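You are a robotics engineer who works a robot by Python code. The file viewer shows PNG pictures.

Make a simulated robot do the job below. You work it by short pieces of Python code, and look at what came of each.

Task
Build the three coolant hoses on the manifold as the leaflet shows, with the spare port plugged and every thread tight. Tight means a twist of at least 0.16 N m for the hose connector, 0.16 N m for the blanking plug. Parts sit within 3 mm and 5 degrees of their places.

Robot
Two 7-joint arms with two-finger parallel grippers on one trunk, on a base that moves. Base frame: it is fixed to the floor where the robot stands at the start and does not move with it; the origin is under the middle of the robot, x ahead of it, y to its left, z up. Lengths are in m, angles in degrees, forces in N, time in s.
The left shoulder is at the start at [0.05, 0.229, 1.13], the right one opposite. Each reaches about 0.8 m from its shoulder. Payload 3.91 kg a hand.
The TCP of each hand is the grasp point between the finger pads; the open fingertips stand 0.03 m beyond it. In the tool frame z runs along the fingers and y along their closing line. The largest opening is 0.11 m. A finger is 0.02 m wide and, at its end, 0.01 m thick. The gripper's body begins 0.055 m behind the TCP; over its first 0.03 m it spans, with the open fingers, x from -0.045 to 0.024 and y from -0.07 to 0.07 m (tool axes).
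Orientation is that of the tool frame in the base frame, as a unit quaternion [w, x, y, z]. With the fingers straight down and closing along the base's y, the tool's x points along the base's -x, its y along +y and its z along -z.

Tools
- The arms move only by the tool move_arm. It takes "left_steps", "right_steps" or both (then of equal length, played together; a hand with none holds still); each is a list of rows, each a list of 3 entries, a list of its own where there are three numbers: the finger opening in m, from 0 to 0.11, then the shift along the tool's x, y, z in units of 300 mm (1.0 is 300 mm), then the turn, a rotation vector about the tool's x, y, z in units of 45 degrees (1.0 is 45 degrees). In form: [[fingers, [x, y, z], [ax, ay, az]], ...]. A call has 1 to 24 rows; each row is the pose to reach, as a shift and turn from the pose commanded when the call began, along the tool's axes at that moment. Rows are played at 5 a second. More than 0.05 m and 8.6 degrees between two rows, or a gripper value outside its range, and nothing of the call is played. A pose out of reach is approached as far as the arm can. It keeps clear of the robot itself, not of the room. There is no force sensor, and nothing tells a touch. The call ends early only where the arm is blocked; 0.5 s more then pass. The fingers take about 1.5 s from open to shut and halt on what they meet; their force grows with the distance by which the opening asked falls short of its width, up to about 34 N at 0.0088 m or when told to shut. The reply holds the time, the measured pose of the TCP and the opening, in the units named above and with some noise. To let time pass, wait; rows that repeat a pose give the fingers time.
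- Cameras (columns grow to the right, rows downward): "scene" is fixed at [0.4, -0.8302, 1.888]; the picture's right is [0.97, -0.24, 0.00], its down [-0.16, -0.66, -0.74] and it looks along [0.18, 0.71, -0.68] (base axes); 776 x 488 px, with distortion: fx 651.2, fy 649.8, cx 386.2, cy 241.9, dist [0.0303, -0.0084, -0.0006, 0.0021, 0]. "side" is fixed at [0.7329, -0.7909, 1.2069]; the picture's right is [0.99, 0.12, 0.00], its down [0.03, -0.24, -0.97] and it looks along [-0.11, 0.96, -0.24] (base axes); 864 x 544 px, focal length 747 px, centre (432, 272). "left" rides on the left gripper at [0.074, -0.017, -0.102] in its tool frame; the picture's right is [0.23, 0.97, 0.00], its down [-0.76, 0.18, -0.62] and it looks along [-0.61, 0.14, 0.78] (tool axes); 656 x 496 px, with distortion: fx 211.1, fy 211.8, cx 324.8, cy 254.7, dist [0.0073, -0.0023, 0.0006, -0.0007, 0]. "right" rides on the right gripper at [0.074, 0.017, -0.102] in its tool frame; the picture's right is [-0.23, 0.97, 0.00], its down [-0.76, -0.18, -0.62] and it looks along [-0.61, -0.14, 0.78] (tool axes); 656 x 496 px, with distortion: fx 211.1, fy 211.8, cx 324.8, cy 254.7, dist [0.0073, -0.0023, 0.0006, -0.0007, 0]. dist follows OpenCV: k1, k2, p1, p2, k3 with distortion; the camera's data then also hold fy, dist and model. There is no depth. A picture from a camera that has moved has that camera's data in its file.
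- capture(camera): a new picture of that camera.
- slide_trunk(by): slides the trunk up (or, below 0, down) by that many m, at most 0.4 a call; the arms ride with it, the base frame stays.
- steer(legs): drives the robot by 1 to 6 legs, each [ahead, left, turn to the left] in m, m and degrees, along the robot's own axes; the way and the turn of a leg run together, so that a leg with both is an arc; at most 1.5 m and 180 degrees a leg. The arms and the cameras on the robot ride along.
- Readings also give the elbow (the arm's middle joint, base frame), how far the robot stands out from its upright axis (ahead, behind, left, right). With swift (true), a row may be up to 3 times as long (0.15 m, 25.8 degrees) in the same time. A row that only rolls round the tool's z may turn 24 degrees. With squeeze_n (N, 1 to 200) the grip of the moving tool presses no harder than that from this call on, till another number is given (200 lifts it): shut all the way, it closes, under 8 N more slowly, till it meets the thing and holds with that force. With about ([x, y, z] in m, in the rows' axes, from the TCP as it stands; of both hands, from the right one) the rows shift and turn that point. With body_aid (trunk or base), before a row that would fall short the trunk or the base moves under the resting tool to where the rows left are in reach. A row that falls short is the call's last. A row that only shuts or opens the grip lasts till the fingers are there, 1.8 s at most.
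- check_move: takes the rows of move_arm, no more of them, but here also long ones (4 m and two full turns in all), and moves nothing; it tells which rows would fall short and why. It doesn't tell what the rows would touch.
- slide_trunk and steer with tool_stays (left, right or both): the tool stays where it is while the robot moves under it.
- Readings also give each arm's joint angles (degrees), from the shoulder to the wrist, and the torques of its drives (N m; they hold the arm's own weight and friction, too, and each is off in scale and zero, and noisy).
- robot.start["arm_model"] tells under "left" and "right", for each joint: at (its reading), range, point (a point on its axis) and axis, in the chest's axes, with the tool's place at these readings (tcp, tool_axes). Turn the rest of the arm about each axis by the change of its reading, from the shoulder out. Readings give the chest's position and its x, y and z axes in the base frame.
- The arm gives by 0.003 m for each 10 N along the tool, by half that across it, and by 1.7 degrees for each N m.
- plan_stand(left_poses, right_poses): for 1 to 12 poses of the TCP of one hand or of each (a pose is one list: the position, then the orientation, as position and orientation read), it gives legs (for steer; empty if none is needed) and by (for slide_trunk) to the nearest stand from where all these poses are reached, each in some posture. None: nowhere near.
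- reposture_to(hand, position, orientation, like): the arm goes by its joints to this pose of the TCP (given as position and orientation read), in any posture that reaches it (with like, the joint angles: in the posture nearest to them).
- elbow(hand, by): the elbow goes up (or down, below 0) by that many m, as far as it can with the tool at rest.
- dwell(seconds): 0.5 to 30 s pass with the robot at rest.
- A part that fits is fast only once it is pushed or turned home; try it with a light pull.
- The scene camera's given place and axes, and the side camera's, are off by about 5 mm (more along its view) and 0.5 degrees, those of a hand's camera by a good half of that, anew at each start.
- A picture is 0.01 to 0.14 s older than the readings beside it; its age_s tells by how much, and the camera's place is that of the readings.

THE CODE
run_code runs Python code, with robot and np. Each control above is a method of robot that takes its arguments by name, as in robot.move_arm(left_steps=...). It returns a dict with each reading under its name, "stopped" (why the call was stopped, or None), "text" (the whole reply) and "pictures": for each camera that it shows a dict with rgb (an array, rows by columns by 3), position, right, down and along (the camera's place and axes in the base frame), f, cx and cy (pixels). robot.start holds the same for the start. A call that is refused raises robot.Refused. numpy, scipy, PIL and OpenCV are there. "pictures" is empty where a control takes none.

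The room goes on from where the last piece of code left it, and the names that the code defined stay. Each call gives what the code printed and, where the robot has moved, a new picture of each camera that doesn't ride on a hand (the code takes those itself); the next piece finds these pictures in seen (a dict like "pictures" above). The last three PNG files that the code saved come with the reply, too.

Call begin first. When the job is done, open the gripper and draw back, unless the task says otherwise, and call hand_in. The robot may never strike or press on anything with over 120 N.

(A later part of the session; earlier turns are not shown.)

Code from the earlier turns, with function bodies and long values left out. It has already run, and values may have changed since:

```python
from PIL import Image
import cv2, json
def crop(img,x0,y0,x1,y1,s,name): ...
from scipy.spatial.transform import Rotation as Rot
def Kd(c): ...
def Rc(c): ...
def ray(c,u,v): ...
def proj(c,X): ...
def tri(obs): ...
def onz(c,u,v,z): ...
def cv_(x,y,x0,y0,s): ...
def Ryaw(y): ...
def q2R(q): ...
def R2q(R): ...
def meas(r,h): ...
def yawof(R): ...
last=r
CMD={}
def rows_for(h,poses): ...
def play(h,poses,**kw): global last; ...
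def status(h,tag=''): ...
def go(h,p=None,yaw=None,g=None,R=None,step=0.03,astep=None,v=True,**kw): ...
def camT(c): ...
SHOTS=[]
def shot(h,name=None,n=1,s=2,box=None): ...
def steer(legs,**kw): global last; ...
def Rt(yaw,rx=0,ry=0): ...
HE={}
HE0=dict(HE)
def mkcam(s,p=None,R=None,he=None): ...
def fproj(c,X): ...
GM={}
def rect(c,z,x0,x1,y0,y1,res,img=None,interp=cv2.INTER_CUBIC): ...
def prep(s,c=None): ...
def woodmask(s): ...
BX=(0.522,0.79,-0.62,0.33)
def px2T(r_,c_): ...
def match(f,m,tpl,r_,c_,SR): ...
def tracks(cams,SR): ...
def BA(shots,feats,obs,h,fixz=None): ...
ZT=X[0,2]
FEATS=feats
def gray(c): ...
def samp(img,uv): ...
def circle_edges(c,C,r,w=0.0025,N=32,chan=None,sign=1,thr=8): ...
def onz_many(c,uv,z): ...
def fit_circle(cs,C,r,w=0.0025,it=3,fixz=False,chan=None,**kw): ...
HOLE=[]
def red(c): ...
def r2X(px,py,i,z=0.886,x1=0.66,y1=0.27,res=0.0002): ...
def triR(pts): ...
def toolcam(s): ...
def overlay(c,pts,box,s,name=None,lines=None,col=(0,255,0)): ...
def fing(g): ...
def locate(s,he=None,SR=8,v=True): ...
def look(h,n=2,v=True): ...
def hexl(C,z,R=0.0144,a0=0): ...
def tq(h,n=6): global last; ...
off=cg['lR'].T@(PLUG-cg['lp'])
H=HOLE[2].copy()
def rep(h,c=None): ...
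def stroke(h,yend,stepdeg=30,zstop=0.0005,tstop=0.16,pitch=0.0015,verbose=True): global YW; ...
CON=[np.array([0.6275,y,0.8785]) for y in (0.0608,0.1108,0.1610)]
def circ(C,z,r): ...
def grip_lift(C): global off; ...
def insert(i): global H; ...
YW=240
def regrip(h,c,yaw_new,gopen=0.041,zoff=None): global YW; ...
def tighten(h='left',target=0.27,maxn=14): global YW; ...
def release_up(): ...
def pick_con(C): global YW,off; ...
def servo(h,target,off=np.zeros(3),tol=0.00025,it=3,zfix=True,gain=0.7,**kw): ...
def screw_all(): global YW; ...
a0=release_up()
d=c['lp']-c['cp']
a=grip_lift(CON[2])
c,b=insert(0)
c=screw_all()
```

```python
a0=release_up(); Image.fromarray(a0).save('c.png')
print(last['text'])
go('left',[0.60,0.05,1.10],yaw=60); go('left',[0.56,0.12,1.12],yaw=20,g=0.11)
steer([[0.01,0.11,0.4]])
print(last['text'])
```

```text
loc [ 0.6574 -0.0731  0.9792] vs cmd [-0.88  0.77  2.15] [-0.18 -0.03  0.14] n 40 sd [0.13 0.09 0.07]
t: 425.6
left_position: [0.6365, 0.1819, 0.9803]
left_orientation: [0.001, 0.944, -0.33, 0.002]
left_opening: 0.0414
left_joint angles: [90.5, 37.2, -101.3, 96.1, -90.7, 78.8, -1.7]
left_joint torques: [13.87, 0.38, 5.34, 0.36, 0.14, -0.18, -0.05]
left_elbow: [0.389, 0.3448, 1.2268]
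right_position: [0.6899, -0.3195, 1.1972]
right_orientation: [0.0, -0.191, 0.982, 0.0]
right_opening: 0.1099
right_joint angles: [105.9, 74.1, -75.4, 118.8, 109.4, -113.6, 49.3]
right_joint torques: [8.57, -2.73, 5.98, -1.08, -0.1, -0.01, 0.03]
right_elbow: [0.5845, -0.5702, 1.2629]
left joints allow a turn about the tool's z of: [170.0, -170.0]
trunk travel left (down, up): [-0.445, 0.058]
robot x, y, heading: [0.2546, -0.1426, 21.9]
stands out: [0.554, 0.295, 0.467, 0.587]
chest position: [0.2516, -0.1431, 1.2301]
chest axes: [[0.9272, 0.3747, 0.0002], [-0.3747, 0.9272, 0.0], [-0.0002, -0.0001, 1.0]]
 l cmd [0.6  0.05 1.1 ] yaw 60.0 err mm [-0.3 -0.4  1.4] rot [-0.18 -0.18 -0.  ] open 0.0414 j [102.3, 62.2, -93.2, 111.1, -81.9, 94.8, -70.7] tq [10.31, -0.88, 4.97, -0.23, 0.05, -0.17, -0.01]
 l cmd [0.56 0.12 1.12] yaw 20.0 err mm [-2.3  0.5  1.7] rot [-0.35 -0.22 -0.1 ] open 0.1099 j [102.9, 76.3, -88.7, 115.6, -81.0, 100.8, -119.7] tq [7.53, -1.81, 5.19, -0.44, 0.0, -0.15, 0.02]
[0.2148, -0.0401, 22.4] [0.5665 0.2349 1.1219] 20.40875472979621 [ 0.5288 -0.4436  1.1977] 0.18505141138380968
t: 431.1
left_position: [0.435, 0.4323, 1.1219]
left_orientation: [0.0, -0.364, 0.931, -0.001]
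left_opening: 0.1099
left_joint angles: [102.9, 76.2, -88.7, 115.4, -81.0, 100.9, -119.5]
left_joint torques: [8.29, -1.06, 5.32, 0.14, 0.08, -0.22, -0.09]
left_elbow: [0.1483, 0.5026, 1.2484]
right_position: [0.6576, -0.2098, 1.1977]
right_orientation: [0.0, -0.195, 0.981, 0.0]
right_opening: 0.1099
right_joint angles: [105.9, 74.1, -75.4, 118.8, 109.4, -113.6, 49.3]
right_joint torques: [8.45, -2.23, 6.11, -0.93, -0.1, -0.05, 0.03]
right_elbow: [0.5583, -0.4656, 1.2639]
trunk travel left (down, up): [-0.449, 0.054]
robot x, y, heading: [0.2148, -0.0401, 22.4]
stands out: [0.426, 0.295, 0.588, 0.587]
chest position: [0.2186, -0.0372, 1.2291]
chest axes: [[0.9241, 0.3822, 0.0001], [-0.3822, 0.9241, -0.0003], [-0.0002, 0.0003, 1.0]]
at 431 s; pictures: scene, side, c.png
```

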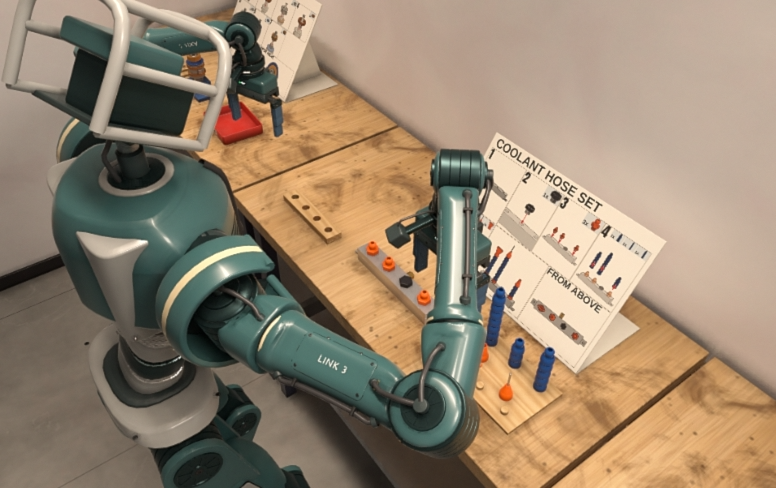

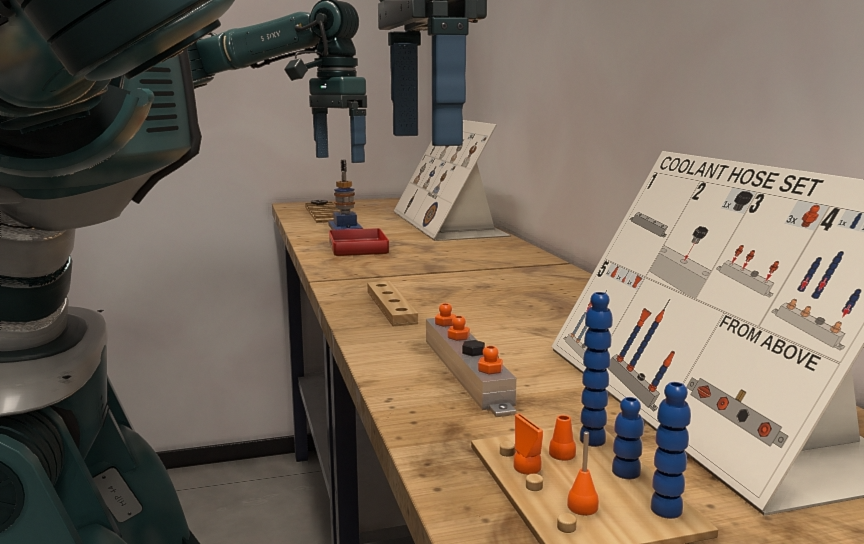

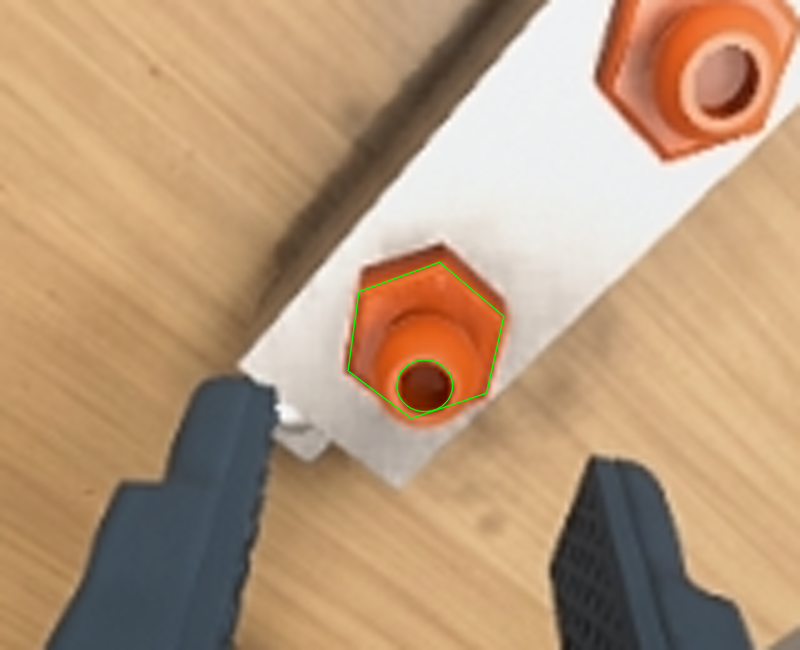

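```python
i1=len(SHOTS)
def gs(p,R,name=None):
    go('right',p,R=R); return shot('right',name,n=2)
gs([0.56,-0.30,1.10],Ryaw(0))
gs([0.62,-0.17,1.00],Ryaw(0))
gs([0.63,-0.15,0.975],Ryaw(-40))
gs([0.63,-0.15,0.975],Ryaw(40))
gs([0.63,-0.15,0.975],Ryaw(90))
gs([0.65,-0.15,0.975],Ryaw(135))
gs([0.65,-0.15,0.975],Ryaw(180))
gs([0.62,-0.18,0.985],Rt(180,0,-18))
gs([0.62,-0.18,0.985],Rt(120,18,0))
gs([0.62,-0.18,0.985],Rt(60,-18,0))
gs([0.62,-0.18,0.985],Rt(0,0,-20))
gs([0.62,-0.18,0.985],Rt(0,0,15))
gs([0.60,-0.28,0.98],Ryaw(0))
gs([0.58,-0.38,0.98],Ryaw(0),'a.png')
gs([0.58,-0.50,0.98],Ryaw(0),'b.png')
gs([0.58,-0.50,0.99],Ryaw(45))
gs([0.60,-0.47,1.07],Ryaw(0))
gs([0.70,-0.47,1.08],Ryaw(0),'c.png');
```

```text
r cmd [ 0.56 -0.3   1.1 ] yaw 0.0 err mm [ 1.5 -1.1 -0.7] rot [0.   0.   0.07] open 0.1099 j [95.0, 51.7, -83.9, 122.1, 98.0, -96.8, 71.1] tq [11.8, 0.26, 6.79, 0.01, -0.05, 0.1, -0.02]
 r cmd [ 0.62 -0.17  1.  ] yaw 0.0 err mm [ 0.3 -0.4  0.3] rot [-0.09  0.13  0.3 ] open 0.1099 j [86.5, 24.6, -92.1, 100.3, 86.3, -87.2, 75.8] tq [13.96, 0.34, 7.16, 0.96, -0.12, 0.08, 0.06]
 r cmd [ 0.63  -0.15   0.975] yaw -40.0 err mm [ 0.2 -1.3 -0.7] rot [ 0.06  0.1  -0.02] open 0.1099 j [82.4, 20.4, -92.2, 94.7, 82.6, -85.8, 114.8] tq [15.38, 0.5, 7.32, 1.38, 0.01, 0.01, -0.03]
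 r cmd [ 0.63  -0.15   0.975] yaw 40.0 err mm [0.2 0.8 1.4] rot [0.1  0.13 0.06] open 0.1099 j [85.4, 20.2, -95.1, 94.9, 85.2, -83.7, 35.3] tq [14.29, 0.42, 7.26, 0.42, -0.16, 0.09, 0.05]
 r cmd [ 0.63  -0.15   0.975] yaw 90.0 err mm [0.3 0.5 1.1] rot [0.03 0.16 0.13] open 0.1099 j [85.3, 20.1, -95.7, 94.7, 85.1, -83.2, -14.9] tq [14.26, -0.62, 6.9, 0.77, -0.1, -0.06, 0.02]
 r cmd [ 0.65  -0.15   0.975] yaw 135.0 err mm [ 0.2 -0.2  1. ] rot [-0.13  0.22  0.1 ] open 0.1099 j [86.1, 18.7, -96.2, 89.8, 86.6, -82.7, -63.4] tq [14.64, -0.55, 6.94, 0.38, -0.06, -0.09, -0.02]
 r cmd [ 0.65  -0.15   0.975] yaw -180.0 err mm [ 0.7 -0.3  1.2] rot [0.13 0.09 0.07] open 0.1099 j [85.8, 18.8, -96.6, 89.7, 86.2, -82.0, -108.4] tq [14.95, -0.73, 7.16, 0.54, -0.16, 0.01, 0.02]
 r cmd [ 0.62  -0.18   0.985] yaw 180.0 err mm [ 0.3 -0.9  2.4] rot [ 0.18 -0.1   0.03] open 0.1099 j [91.0, 27.9, -102.4, 113.7, 67.4, -78.1, -89.9] tq [12.96, -0.16, 6.62, 0.51, -0.32, -0.1, 0.0]
 r cmd [ 0.62  -0.18   0.985] yaw 120.0 err mm [ 1.4 -0.7  1.4] rot [-0.06 -0.04 -0.35] open 0.1099 j [79.0, 36.2, -88.7, 105.2, 86.6, -70.5, -51.7] tq [14.19, -0.04, 6.97, 1.76, -0.05, 0.35, 0.02]
 r cmd [ 0.62  -0.18   0.985] yaw 60.0 err mm [1.2 0.8 0.5] rot [ 0.07 -0.17  0.01] open 0.1099 j [85.4, 15.6, -96.5, 93.4, 81.4, -100.0, 18.6] tq [14.36, 0.72, 7.04, 0.77, -0.07, -0.41, 0.0]
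 r cmd [ 0.62  -0.18   0.985] yaw -0.0 err mm [-0.   1.3  0.5] rot [ 0.3  -0.02 -0.11] open 0.1099 j [78.7, 29.1, -91.2, 114.5, 58.2, -86.6, 87.0] tq [12.57, -0.52, 6.67, 1.25, -0.4, 0.07, 0.04]
 r cmd [ 0.62  -0.18   0.985] yaw -0.0 err mm [0.7 0.4 0.2] rot [0.11 0.33 0.15] open 0.1099 j [76.8, 22.2, -83.7, 88.0, 91.7, -97.0, 66.1] tq [14.86, -0.26, 6.59, 1.65, 0.1, -0.12, 0.03]
 r cmd [ 0.6  -0.28  0.98] yaw 0.0 err mm [-0.4 -1.   1. ] rot [ 0.22 -0.04 -0.04] open 0.1099 j [75.9, 45.3, -85.0, 112.9, 78.9, -88.9, 67.4] tq [12.4, 0.62, 6.71, 0.93, 0.01, -0.07, -0.01]
 r cmd [ 0.58 -0.38  0.98] yaw 0.0 err mm [-1.1  1.5  1.5] rot [ 0.25  0.07 -0.04] open 0.1099 j [75.4, 63.5, -85.1, 118.2, 80.6, -85.6, 54.8] tq [10.21, 1.78, 6.38, 1.39, -0.05, -0.08, 0.01]
 r cmd [ 0.58 -0.5   0.98] yaw 0.0 err mm [-0.2  0.5  3. ] rot [0.49 0.14 0.19] open 0.1099 j [73.1, 78.3, -82.6, 110.7, 83.9, -82.5, 32.7] tq [8.9, 2.41, 6.52, 1.08, -0.15, -0.11, 0.06]
 r cmd [ 0.58 -0.5   0.99] yaw 45.0 err mm [0.6 1.5 1.5] rot [-0.13  0.09  0.11] open 0.1099 j [72.7, 78.3, -80.7, 111.2, 83.9, -84.3, -12.1] tq [9.2, 2.62, 6.74, 0.8, -0.05, 0.0, -0.04]
 r cmd [ 0.6  -0.47  1.07] yaw 0.0 err mm [0.2 0.3 0.8] rot [ 0.11 -0.02 -0.4 ] open 0.1099 j [83.1, 72.5, -77.2, 110.0, 90.2, -96.6, 37.8] tq [9.99, 0.92, 6.97, 0.52, -0.05, -0.02, -0.01]
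 r cmd [ 0.7  -0.47  1.08] yaw 0.0 err mm [ 1.7 -1.6  0.6] rot [0.13 0.09 0.07] open 0.1099 j [86.5, 56.0, -78.5, 83.8, 87.2, -98.5, 27.6] tq [14.01, 0.25, 7.23, 0.88, -0.12, 0.08, 0.01]
at 461 s; pictures: scene, side, a.png, b.png, c.png
```

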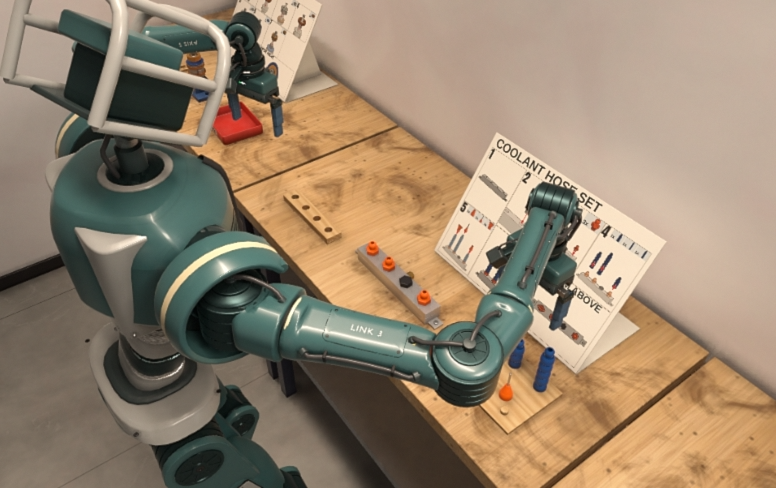

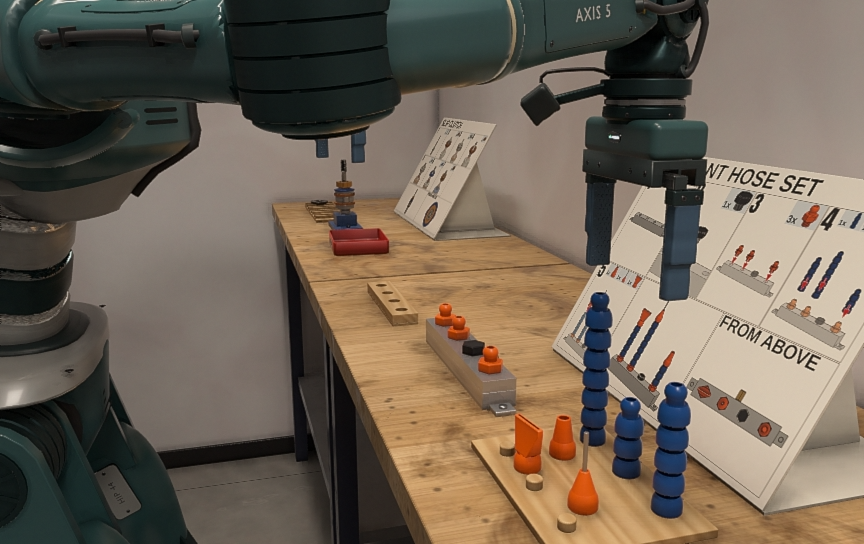

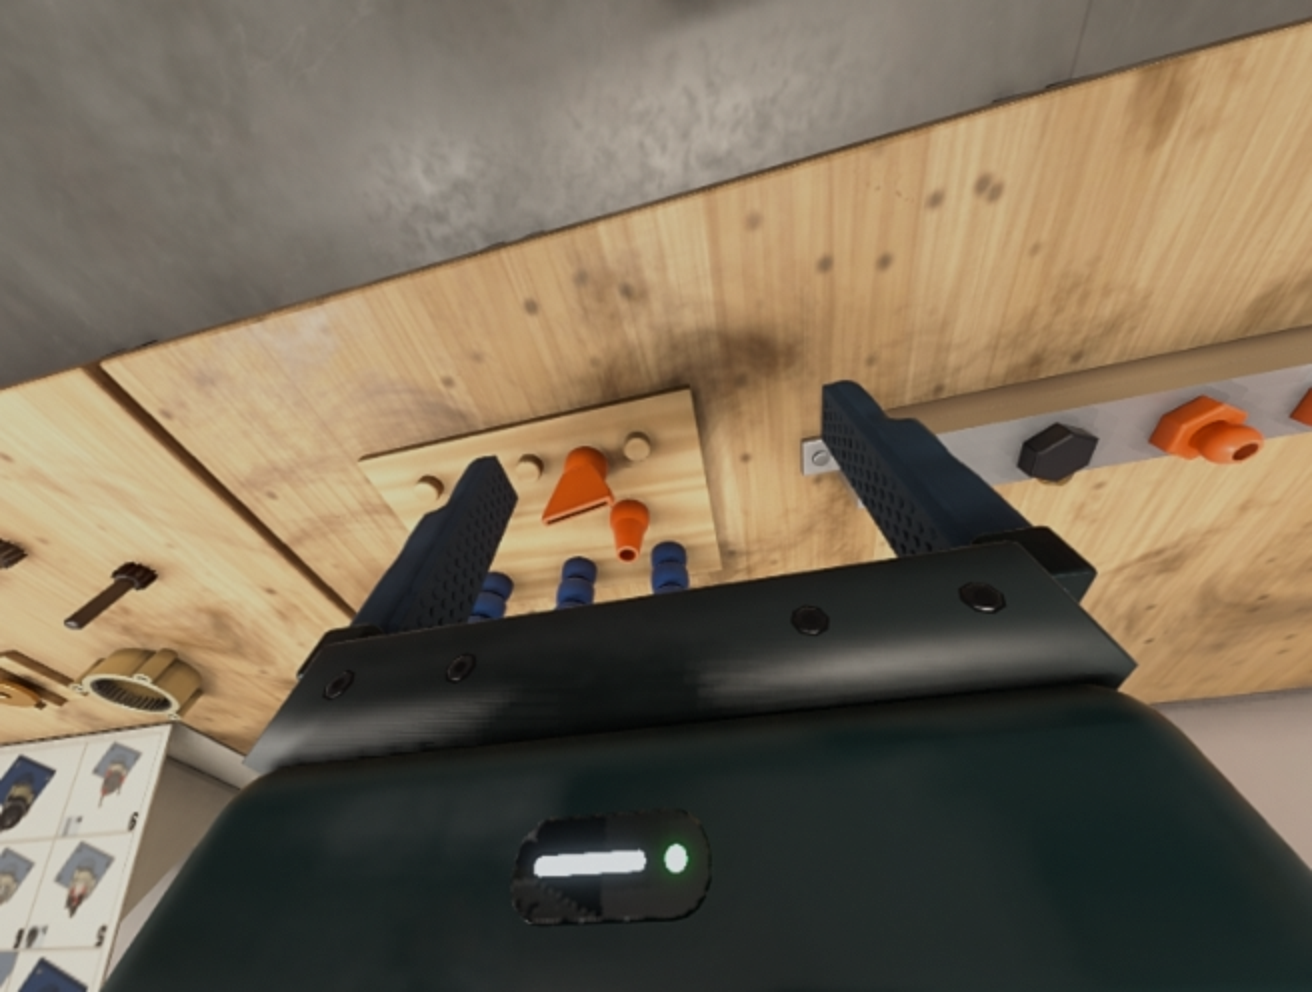

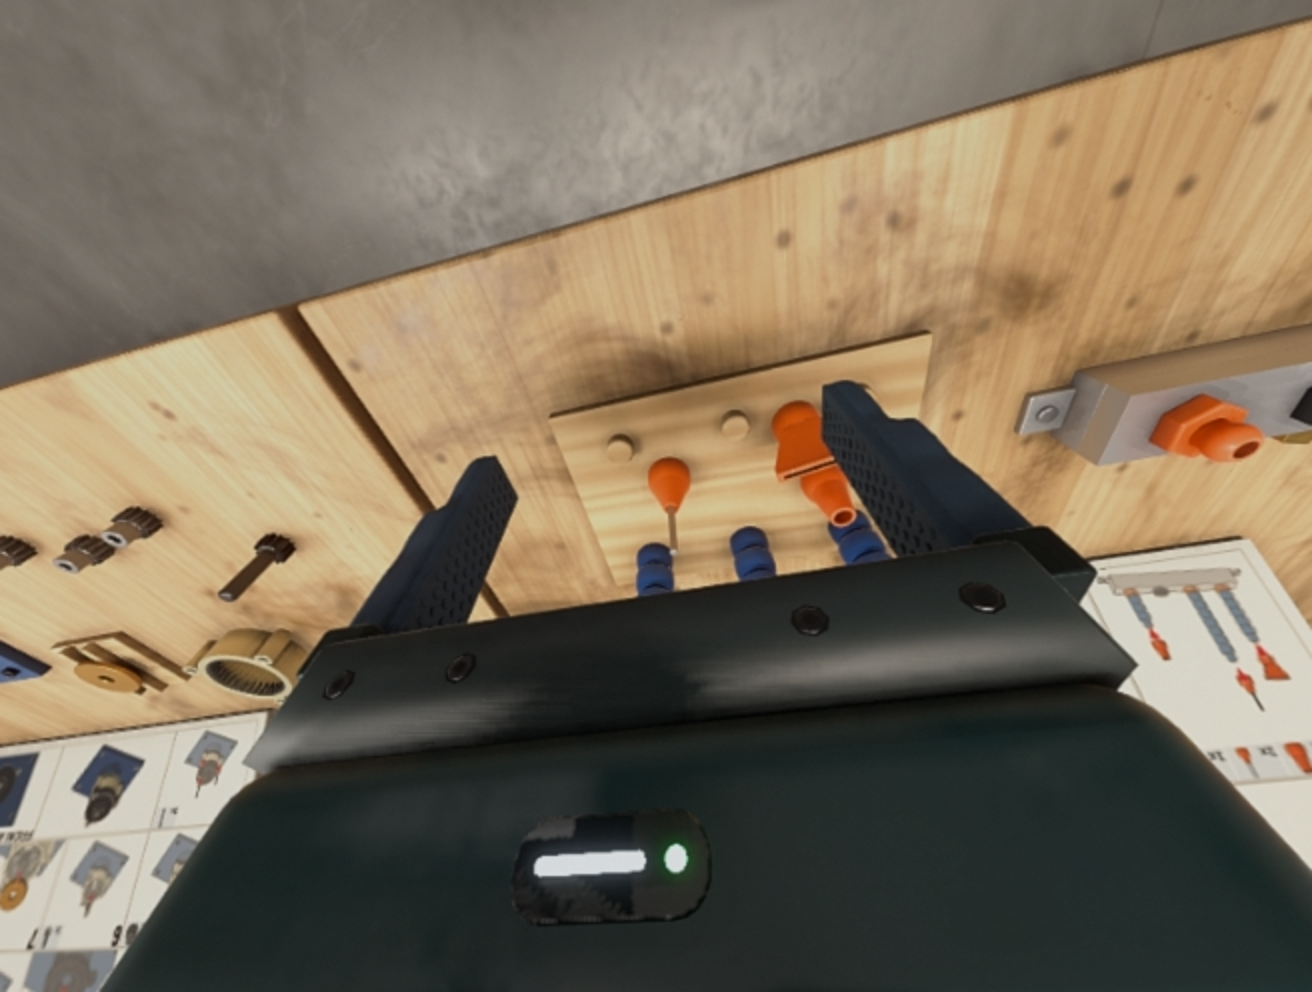

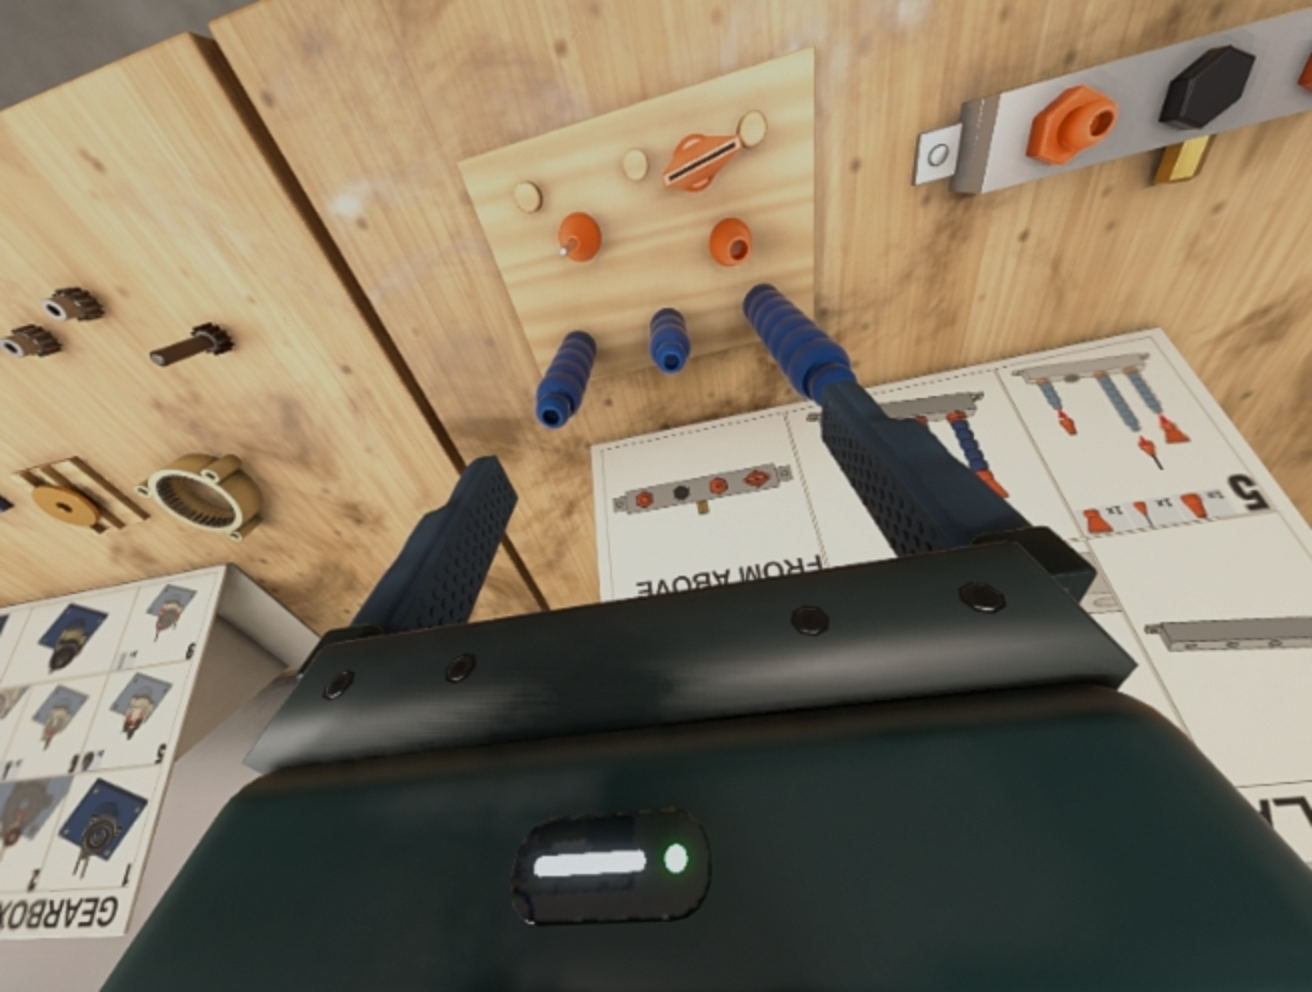

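```python
gs([0.71,-0.53,1.07],Ryaw(0))
gs([0.71,-0.50,1.07],Ryaw(70))
gs([0.71,-0.44,1.08],Ryaw(140))
gs([0.71,-0.44,1.08],Ryaw(60))
gs([0.71,-0.44,1.08],Ryaw(-70))
gs([0.71,-0.405,1.08],Ryaw(0))
CALR=SHOTS[i1:]
def woodmask(s):
    hsv=cv2.cvtColor(cv2.GaussianBlur(s['rgb'],(3,3),0),cv2.COLOR_RGB2HSV)
    w=((hsv[...,0]>=10)&(hsv[...,0]<=24)&(hsv[...,1]>45)&(hsv[...,1]<175)&(hsv[...,2]>70)).astype(np.uint8)*255
    w&=GM[s['h']]
    c=mkcam(s)
    for (xa,xb,ya,yb,zb) in [(0.605,0.65,0.03,0.24,0.88),(0.634,0.68,-0.31,-0.02,0.896),(0.675,0.705,-0.178,-0.15,0.888),(0.598,0.74,-0.575,-0.37,0.868)]:
        pts=np.array([[x,y,z] for x in (xa,xb) for y in np.linspace(ya,yb,12) for z in (ZT,zb)])
        ok=((pts-c['position'])@c['along']>0.02)
        if ok.sum()>3:
            uv=np.clip(fproj(c,pts[ok]),-3000,3000).astype(np.int32); cv2.fillConvexPoly(w,cv2.convexHull(uv),0)
    return w
FEATS_L,ZT_L,BX_L=FEATS,ZT,BX
BX=(0.518,0.79,-0.655,0.15)
HE['right']=(np.array([0.074,0.017,-0.102]),HE0['right'][1])
cams=[mkcam(s) for s in CALR]
feats,obs=tracks(cams,12); print(len(feats),len(obs),np.bincount(obs[:,0].astype(int)))
he,Pp,Rr,X=BA(CALR,feats,obs,'right')
HE['right']=he; ZT=X[0,2]
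cams=[mkcam(s,p,R) for s,p,R in zip(CALR,Pp,Rr)]
feats,obs=tracks(cams,4); print(len(feats),len(obs),np.bincount(obs[:,0].astype(int)))
he,Pp,Rr,X=BA(CALR,feats,obs,'right')
HE['right']=he; ZT=X[0,2]; print(he[0],ZT)
camsR=[mkcam(s,p,R) for s,p,R in zip(CALR,Pp,Rr)]
FEATS=feats
for F,x in zip(FEATS,X): F['Xt']=x
for s,p,R in zip(CALR,Pp,Rr): print(s['cp'],'%.0f'%yawof(s['cR']),np.round((p-s['cp'])*1e3,1),np.round(Rot.from_matrix(R@s['cR'].T).as_rotvec(degrees=True),2))
overlay(toolcam(CALR[-1]),None,(210,170,460,280),5,'a.png',lines=fing(0.11));
```

```text
r cmd [ 0.71 -0.53  1.07] yaw 0.0 err mm [ 1.4 -1.2  1.4] rot [0.13 0.09 0.07] open 0.1099 j [85.2, 58.0, -77.9, 75.1, 85.6, -97.2, 16.7] tq [14.04, 1.29, 6.93, 1.16, -0.11, -0.13, 0.03]
 r cmd [ 0.71 -0.5   1.07] yaw 70.0 err mm [ 0.1  0.6 -0.2] rot [-0.06 -0.15  0.05] open 0.1099 j [87.1, 56.7, -80.6, 78.8, 87.0, -96.4, -48.1] tq [13.77, 1.25, 6.78, 0.99, -0.15, -0.01, 0.04]
 r cmd [ 0.71 -0.44  1.08] yaw 140.0 err mm [1.4 0.9 1. ] rot [-0.06 -0.1   0.21] open 0.1099 j [87.6, 51.9, -80.0, 83.6, 87.5, -97.9, -108.8] tq [13.78, 0.91, 7.18, 0.43, -0.17, 0.05, -0.01]
 r cmd [ 0.71 -0.44  1.08] yaw 60.0 err mm [ 0.  -0.4  0.4] rot [-0.22 -0.07 -0.17] open 0.1099 j [87.1, 52.0, -79.6, 83.6, 87.1, -98.0, -28.4] tq [14.74, -0.02, 7.08, 0.58, -0.03, -0.07, -0.02]
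 r cmd [ 0.71 -0.44  1.08] yaw -70.0 err mm [1.7 0.7 0.7] rot [-0.   -0.16 -0.2 ] open 0.1099 j [86.3, 51.8, -77.6, 83.4, 86.5, -99.0, 101.5] tq [13.84, 0.71, 7.26, 0.32, -0.06, 0.08, 0.0]
 r cmd [ 0.71  -0.405  1.08 ] yaw 0.0 err mm [-0.2  1.   0. ] rot [-0.2   0.16 -0.04] open 0.1099 j [85.6, 48.4, -77.6, 85.3, 86.3, -98.9, 36.5] tq [14.99, 0.92, 6.93, 0.96, -0.05, -0.1, -0.02]
140 1088 [68 44 33 42 23 28 21 46 27 48 44 35 68 65 48 35 63 39 34 49 73 61 48 46]
med px 0.10397558317109931 he [-1.3147 -1.4707  3.4186  0.2596  0.1126 -0.0016 -0.7663] sd [0.2167 0.2132 1.0086 0.034  0.0364 0.0654 1.0088] d std [0.3782 0.4554 0.4573 0.0667 0.0842 0.1022]
140 1165 [74 45 33 43 25 32 37 49 34 51 44 33 72 68 48 40 67 51 39 47 68 57 54 54]
med px 0.09170524252562075 he [-1.3095 -1.503   3.3796  0.2512  0.1172 -0.0017 -0.029 ] sd [0.2131 0.2105 1.0057 0.0336 0.0356 0.065  1.0056] d std [0.382  0.4533 0.4715 0.0681 0.0824 0.104 ]
[ 0.0727  0.0155 -0.0986] 0.8593915659169511
[ 0.56 -0.3   1.1 ] 0 [ 1.  -1.1 -1.5] [0.01 0.04 0.16]
[ 0.62 -0.17  1.  ] 0 [ 0.6 -0.2  0.5] [-0.08  0.09  0.23]
[ 0.63  -0.15   0.975] -40 [ 0.9 -0.7 -0.2] [0.1  0.08 0.06]
[ 0.63  -0.15   0.975] 40 [0.3 0.6 1.1] [0.01 0.19 0.1 ]
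[ 0.63  -0.15   0.975] 90 [0.2 0.1 0.7] [0.   0.09 0.03]
[ 0.65  -0.15   0.975] 135 [0.5 0.2 1.1] [-0.    0.23 -0.06]
[ 0.65  -0.15   0.975] -180 [0.9 0.1 1.5] [ 0.19  0.07 -0.2 ]
[ 0.62  -0.18   0.985] 180 [ 0.4 -1.1  2.1] [ 0.22 -0.33 -0.02]
[ 0.62  -0.18   0.985] 120 [ 1.4 -0.3  1.2] [ 0.07 -0.04 -0.23]
[ 0.62  -0.18   0.985] 60 [0.9 1.  0.9] [ 0.07 -0.05  0.05]
[ 0.62  -0.18   0.985] -0 [0.1 0.2 1. ] [ 0.25  0.04 -0.1 ]
[ 0.62  -0.18   0.985] -0 [0.6 0.7 0.6] [0.11 0.33 0.08]
[ 0.6  -0.28  0.98] 0 [-1.3 -1.1  1.3] [ 0.34 -0.13  0.11]
[ 0.58 -0.38  0.98] 0 [-0.5  0.6  1.8] [ 0.36 -0.05  0.14]
[ 0.58 -0.5   0.98] 0 [0.4 0.4 2. ] [0.41 0.08 0.15]
[ 0.58 -0.5   0.99] 45 [0.3 0.7 0.6] [-0.16  0.13  0.11]
[ 0.6  -0.47  1.07] 0 [0.5 0.5 0.7] [-0.01 -0.04 -0.26]
[ 0.7  -0.47  1.08] 0 [ 1.4 -1.1  0.9] [ 0.12  0.28 -0.04]
[ 0.71 -0.53  1.07] 0 [ 1.5 -0.7  0.6] [ 0.12  0.1  -0.02]
[ 0.71 -0.5   1.07] 70 [0.4 0.1 0.3] [ 0.02 -0.2   0.11]
[ 0.71 -0.44  1.08] 140 [0.8 1.  0.8] [-0.01 -0.04  0.25]
[ 0.71 -0.44  1.08] 60 [-0.3  0.1  0.7] [-0.19 -0.12 -0.2 ]
[ 0.71 -0.44  1.08] -70 [1.2 0.6 0.9] [ 0.05 -0.16 -0.2 ]
[ 0.71  -0.405  1.08 ] 0 [0.1 1.3 0.5] [-0.07  0.07  0.01]
at 475 s; pictures: scene, side, a.png
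```

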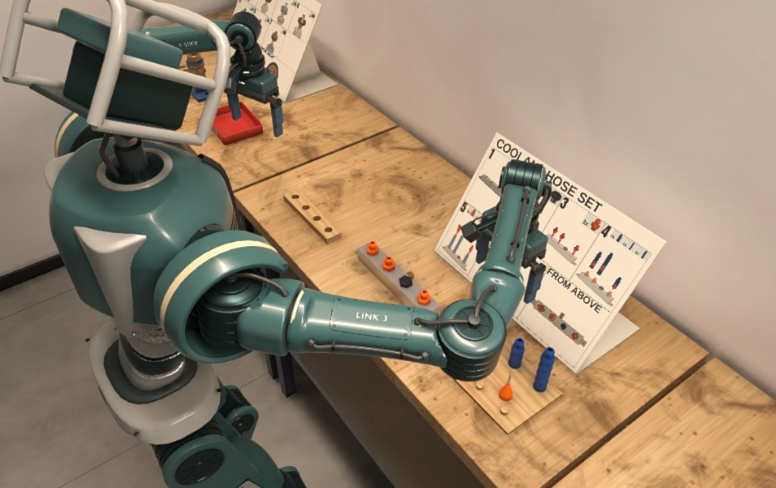

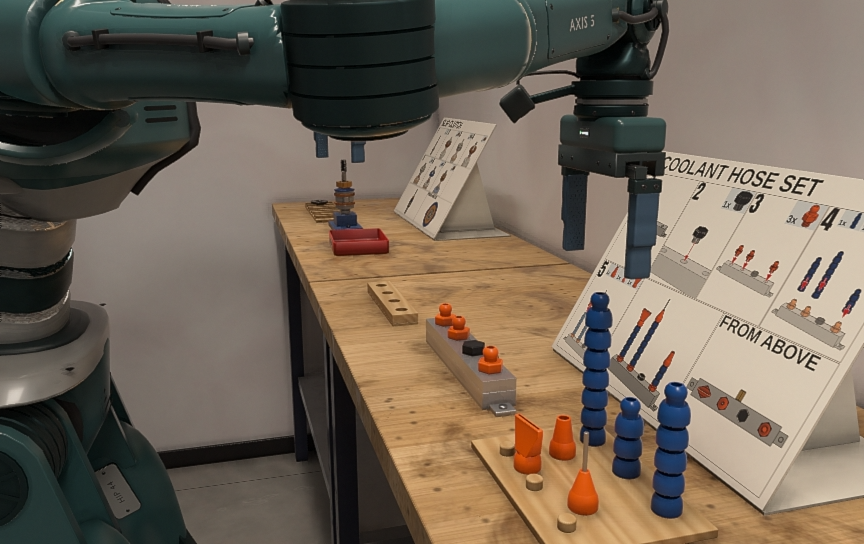

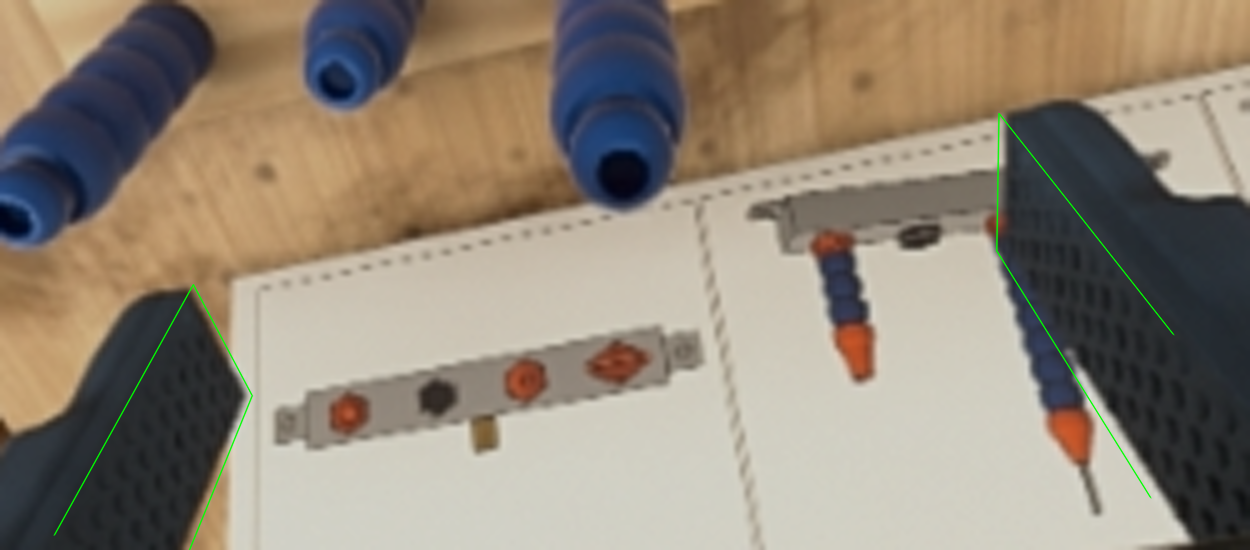

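```python
def redc(c):
    if 'rch' not in c: c['rch']=c['rgb'][...,0].astype(float)
    return c['rch']
def bluec(c):
    if 'bch' not in c: c['bch']=c['rgb'][...,2].astype(float)
    return c['bch']
CT={}
for i in (0,1,3):
    cs=[c for c in camsR if np.linalg.norm(c['position'][:2]-HOLE[i][:2])<0.16]
    C,r_,n,e=fit_circle(cs,[HOLE[i][0],HOLE[i][1],0.9205],0.0045,w=0.002,chan=redc); print(i,C,r_,n,e); CT[i]=C
def tiles(cs,C,z,half=0.025,res=0.00025):
    out=[]
    for c in cs:
        im=rect(c,z,C[0]-half,C[0]+half-1e-7,C[1]-half,C[1]+half-1e-7,res).copy(); n=im.shape[0]//2
        cv2.drawMarker(im,(n,n),(0,255,0),cv2.MARKER_CROSS,10,1); out.append(im)
    return np.hstack(out)
cs=camsR[-7:]
rowsI=[tiles(cs,[0.712,-0.405],1.024),tiles(cs,[0.712,-0.468],0.94),tiles(cs,[0.712,-0.53],0.982),tiles(cs,[0.672,-0.42],0.908),tiles(cs,[0.648,-0.508],0.935),tiles(cs,[0.635,-0.432],0.915)]
Image.fromarray(np.vstack(rowsI)).save('a.png')
```

```text
0 [ 0.6574 -0.0732  0.9209] 0.004266870650382651 6 0.07871839149329371
1 [ 0.6574 -0.1334  0.921 ] 0.0042959640552947985 11 0.07901528554310998
3 [ 0.6573 -0.2535  0.921 ] 0.004351441327535951 10 0.14312606617374307
at 475 s; pictures: a.png
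```

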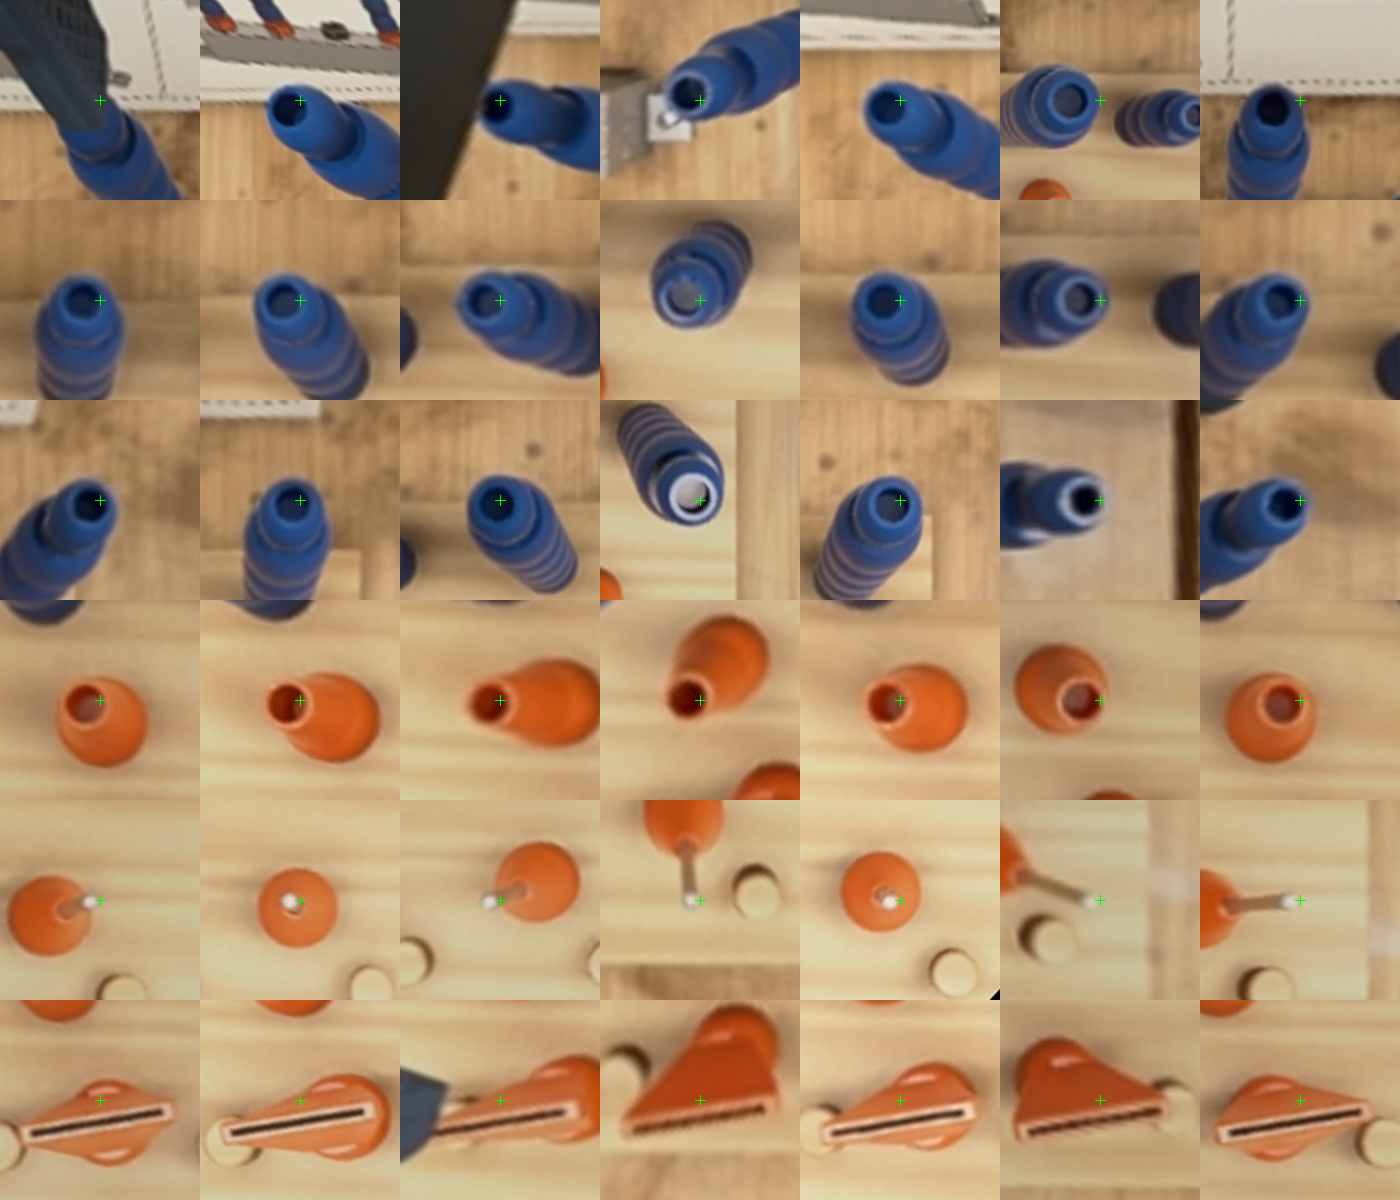

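```python
def triT(row,C,z,pts):
    o=[]
    for k,(px,py) in pts.items():
        X_=np.array([C[0]+0.025-(py-200*row)*0.00025,C[1]+0.025-(px-200*k)*0.00025,z]); o.append((cs[k],*fproj(cs[k],X_)))
    X_,e=tri(o); return X_,np.abs(e).max()
L0=triT(0,[0.712,-0.405],1.024,{1:(289,107),3:(688,93),4:(884,105),5:(1070,99),6:(1273,106)})
S0=triT(1,[0.712,-0.468],0.94,{0:(82,299),1:(283,299),2:(485,300),3:(684,296),4:(884,300),5:(1079,299),6:(1280,300)})
M0=triT(2,[0.712,-0.53],0.982,{0:(88,503),1:(292,504),2:(492,504),3:(693,496),4:(892,504),5:(1085,500),6:(1286,502)})
R0_=triT(3,[0.672,-0.42],0.908,{0:(84,705),1:(287,704),2:(487,704),3:(686,698),4:(886,704),5:(1081,700),6:(1282,703)})
N0=triT(4,[0.648,-0.508],0.935,{0:(90,901),1:(289,901),2:(489,901),3:(691,901),4:(889,901),5:(1090,902),6:(1290,902)})
Fa=triT(5,[0.635,-0.432],0.915,{0:(30,1134),1:(231,1134),3:(632,1130),4:(831,1133),5:(1028,1132),6:(1229,1133)})
Fb=triT(5,[0.635,-0.432],0.915,{0:(164,1112),1:(364,1112),2:(565,1112),3:(765,1109),4:(964,1112),5:(1161,1111),6:(1362,1111)})
for n_,x in zip('L S M R N Fa Fb'.split(),(L0,S0,M0,R0_,N0,Fa,Fb)): print(n_,x)
d=Fa[0]-Fb[0]; print('flat centre',(Fa[0]+Fb[0])/2,'yaw',np.degrees(np.arctan2(-d[0],d[1])))
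for n_,x in zip('LSM',(L0,S0,M0)): print(n_,fit_circle(cs,x[0],0.0043,w=0.0015,chan=bluec,thr=5))
print('R',fit_circle(cs,R0_[0],0.0042,w=0.0015,chan=redc))
# board height from pegs and corners
print(tri([(camsR[13],689/2-.25,388/2-.25),(camsR[14],930/2-.25,334/2-.25),(camsR[17],814/2-.25,47/2-.25)]))
print(tri([(camsR[13],428/2-.25,491/2-.25),(camsR[14],620/2-.25,448/2-.25),(camsR[17],525/2-.25,197/2-.25)]))
s=shot('side','b.png',n=4,s=4,box=(480,280,720,544))
```

```text
L (array([ 0.7125, -0.3986,  1.0193]), np.float64(0.4))
S (array([ 0.7125, -0.4636,  0.9383]), np.float64(0.3))
M (array([ 0.712 , -0.5281,  0.9796]), np.float64(1.1))
R (array([ 0.6714, -0.4157,  0.9053]), np.float64(0.4))
N (array([ 0.6477, -0.5054,  0.9352]), np.float64(0.4))
Fa (array([ 0.6266, -0.4143,  0.9134]), np.float64(0.3))
Fb (array([ 0.632 , -0.4478,  0.9137]), np.float64(0.3))
flat centre [ 0.6293 -0.431   0.9135] yaw 9.201484521236937
L (array([ 0.7121, -0.3985,  1.0189]), np.float64(0.004283822629170496), 6, np.float64(0.16706546906714548))
S (array([ 0.7121, -0.4636,  0.9386]), np.float64(0.004229871621214342), 7, np.float64(0.1446497984123607))
M (array([ 0.712 , -0.5285,  0.9787]), np.float64(0.004206202865172117), 7, np.float64(0.1517790495838868))
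R (array([ 0.6714, -0.4158,  0.9052]), np.float64(0.004758884734191935), 7, np.float64(0.08029697133358268))
(array([ 0.5983, -0.3639,  0.865 ]), [array([0.1, 0.1]), array([ 0.4, -0.3]), array([-0.4,  0.3])])
(array([ 0.622 , -0.5288,  0.8727]), [array([-0.5, -0.6]), array([-0.5,  0.8]), array([ 0.9, -0. ])])
at 475 s; pictures: b.png
```

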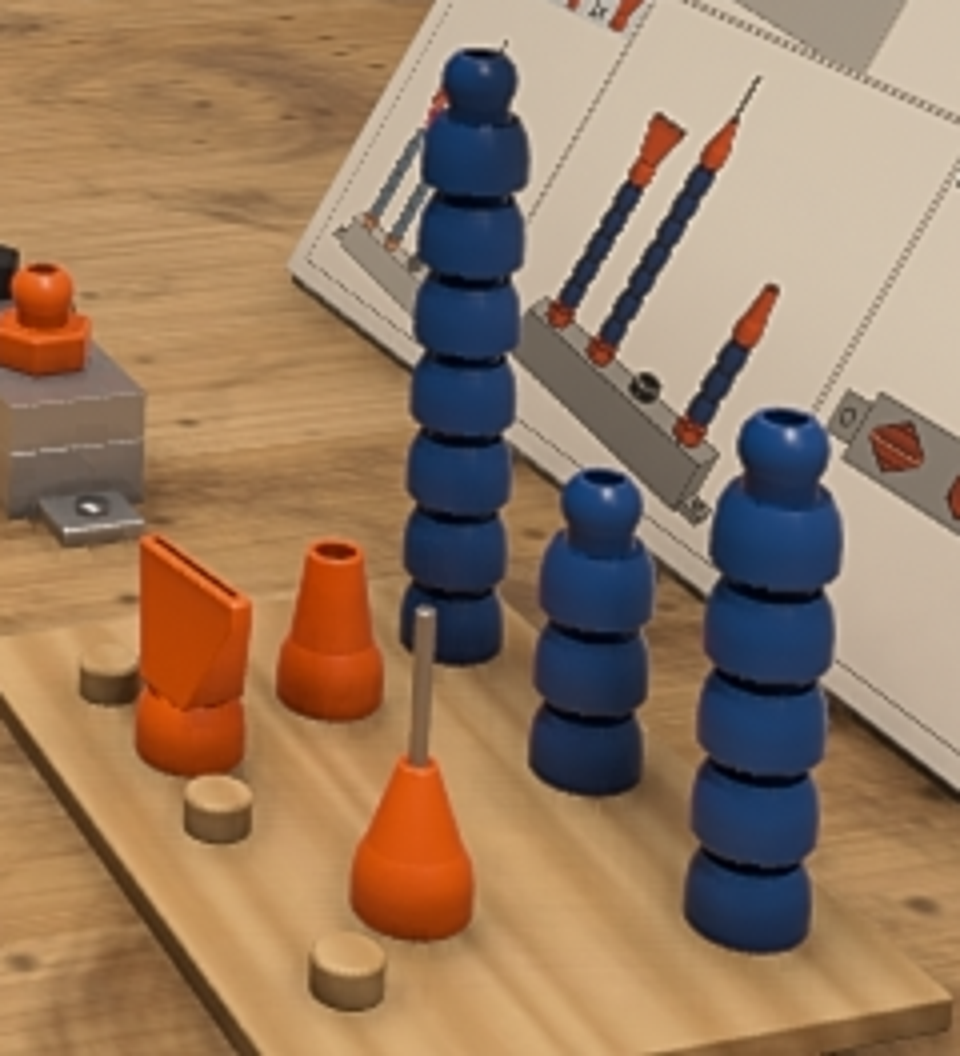

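```python
HOSE={'L':np.array([0.7121,-0.3985,1.0189]),'S':np.array([0.7121,-0.4636,0.9386]),'M':np.array([0.7120,-0.5285,0.9787])}
ZB=0.865
def approach(C,zt,yaw=0,g=0.044,zup=None,zsafe=1.08):
    h='right'
    p=CMD[h]['p'].copy()
    if p[2]<zsafe: go(h,[p[0],p[1],zsafe],v=False)
    go(h,[C[0],C[1],max(zsafe,p[2])],yaw=yaw,g=g,v=False)
    zup=zup or C[2]+0.04
    go(h,[C[0],C[1],zup],step=0.02,v=False)
    c=servo(h,[C[0],C[1],zup],tol=0.0008,it=2)
    go(h,CMD[h]['p']+[0,0,zt-c['lp'][2]],step=0.01,v=False)
    c=servo(h,[C[0],C[1],zt],tol=0.00045,it=6,gain=0.5)
    return c
def hoselines(B,Ln,R=np.eye(3)):
    out=[]
    for dz,r in [(Ln,0.0043),(0,0.0115)]:
        out.append([B+R@np.array([r*np.cos(t),r*np.sin(t),dz]) for t in np.linspace(0,2*np.pi,33)])
    return out
C=HOSE['M']; c=approach(C,C[2]-0.025)
overlay(c,None,(250,130,430,330),5,'a.png',lines=hoselines(np.array([C[0],C[1],ZB]),C[2]-ZB));
```

```text
loc [ 0.7122 -0.5278  1.0189] vs cmd [0.23 0.71 0.23] [-0.07  0.06  0.03] n 23 sd [0.22 0.17 0.14]
  loc [ 0.7125 -0.5289  0.9535] vs cmd [ 0.46 -0.39  0.02] [-0.12 -0.    0.06] n 8 sd [0.16 0.2  0.16]
  loc [ 0.7127 -0.5288  0.9538] vs cmd [ 0.92 -0.47  0.21] [-0.11 -0.01  0.05] n 8 sd [0.16 0.2  0.16]
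  loc [ 0.7127 -0.5276  0.954 ] vs cmd [1.28 0.52 0.43] [-0.06  0.01  0.02] n 8 sd [0.16 0.21 0.16]
  loc [ 0.712  -0.5283  0.954 ] vs cmd [0.96 0.28 0.64] [-0.1   0.03  0.05] n 9 sd [0.14 0.18 0.14]
at 480 s; pictures: scene, side, a.png
```

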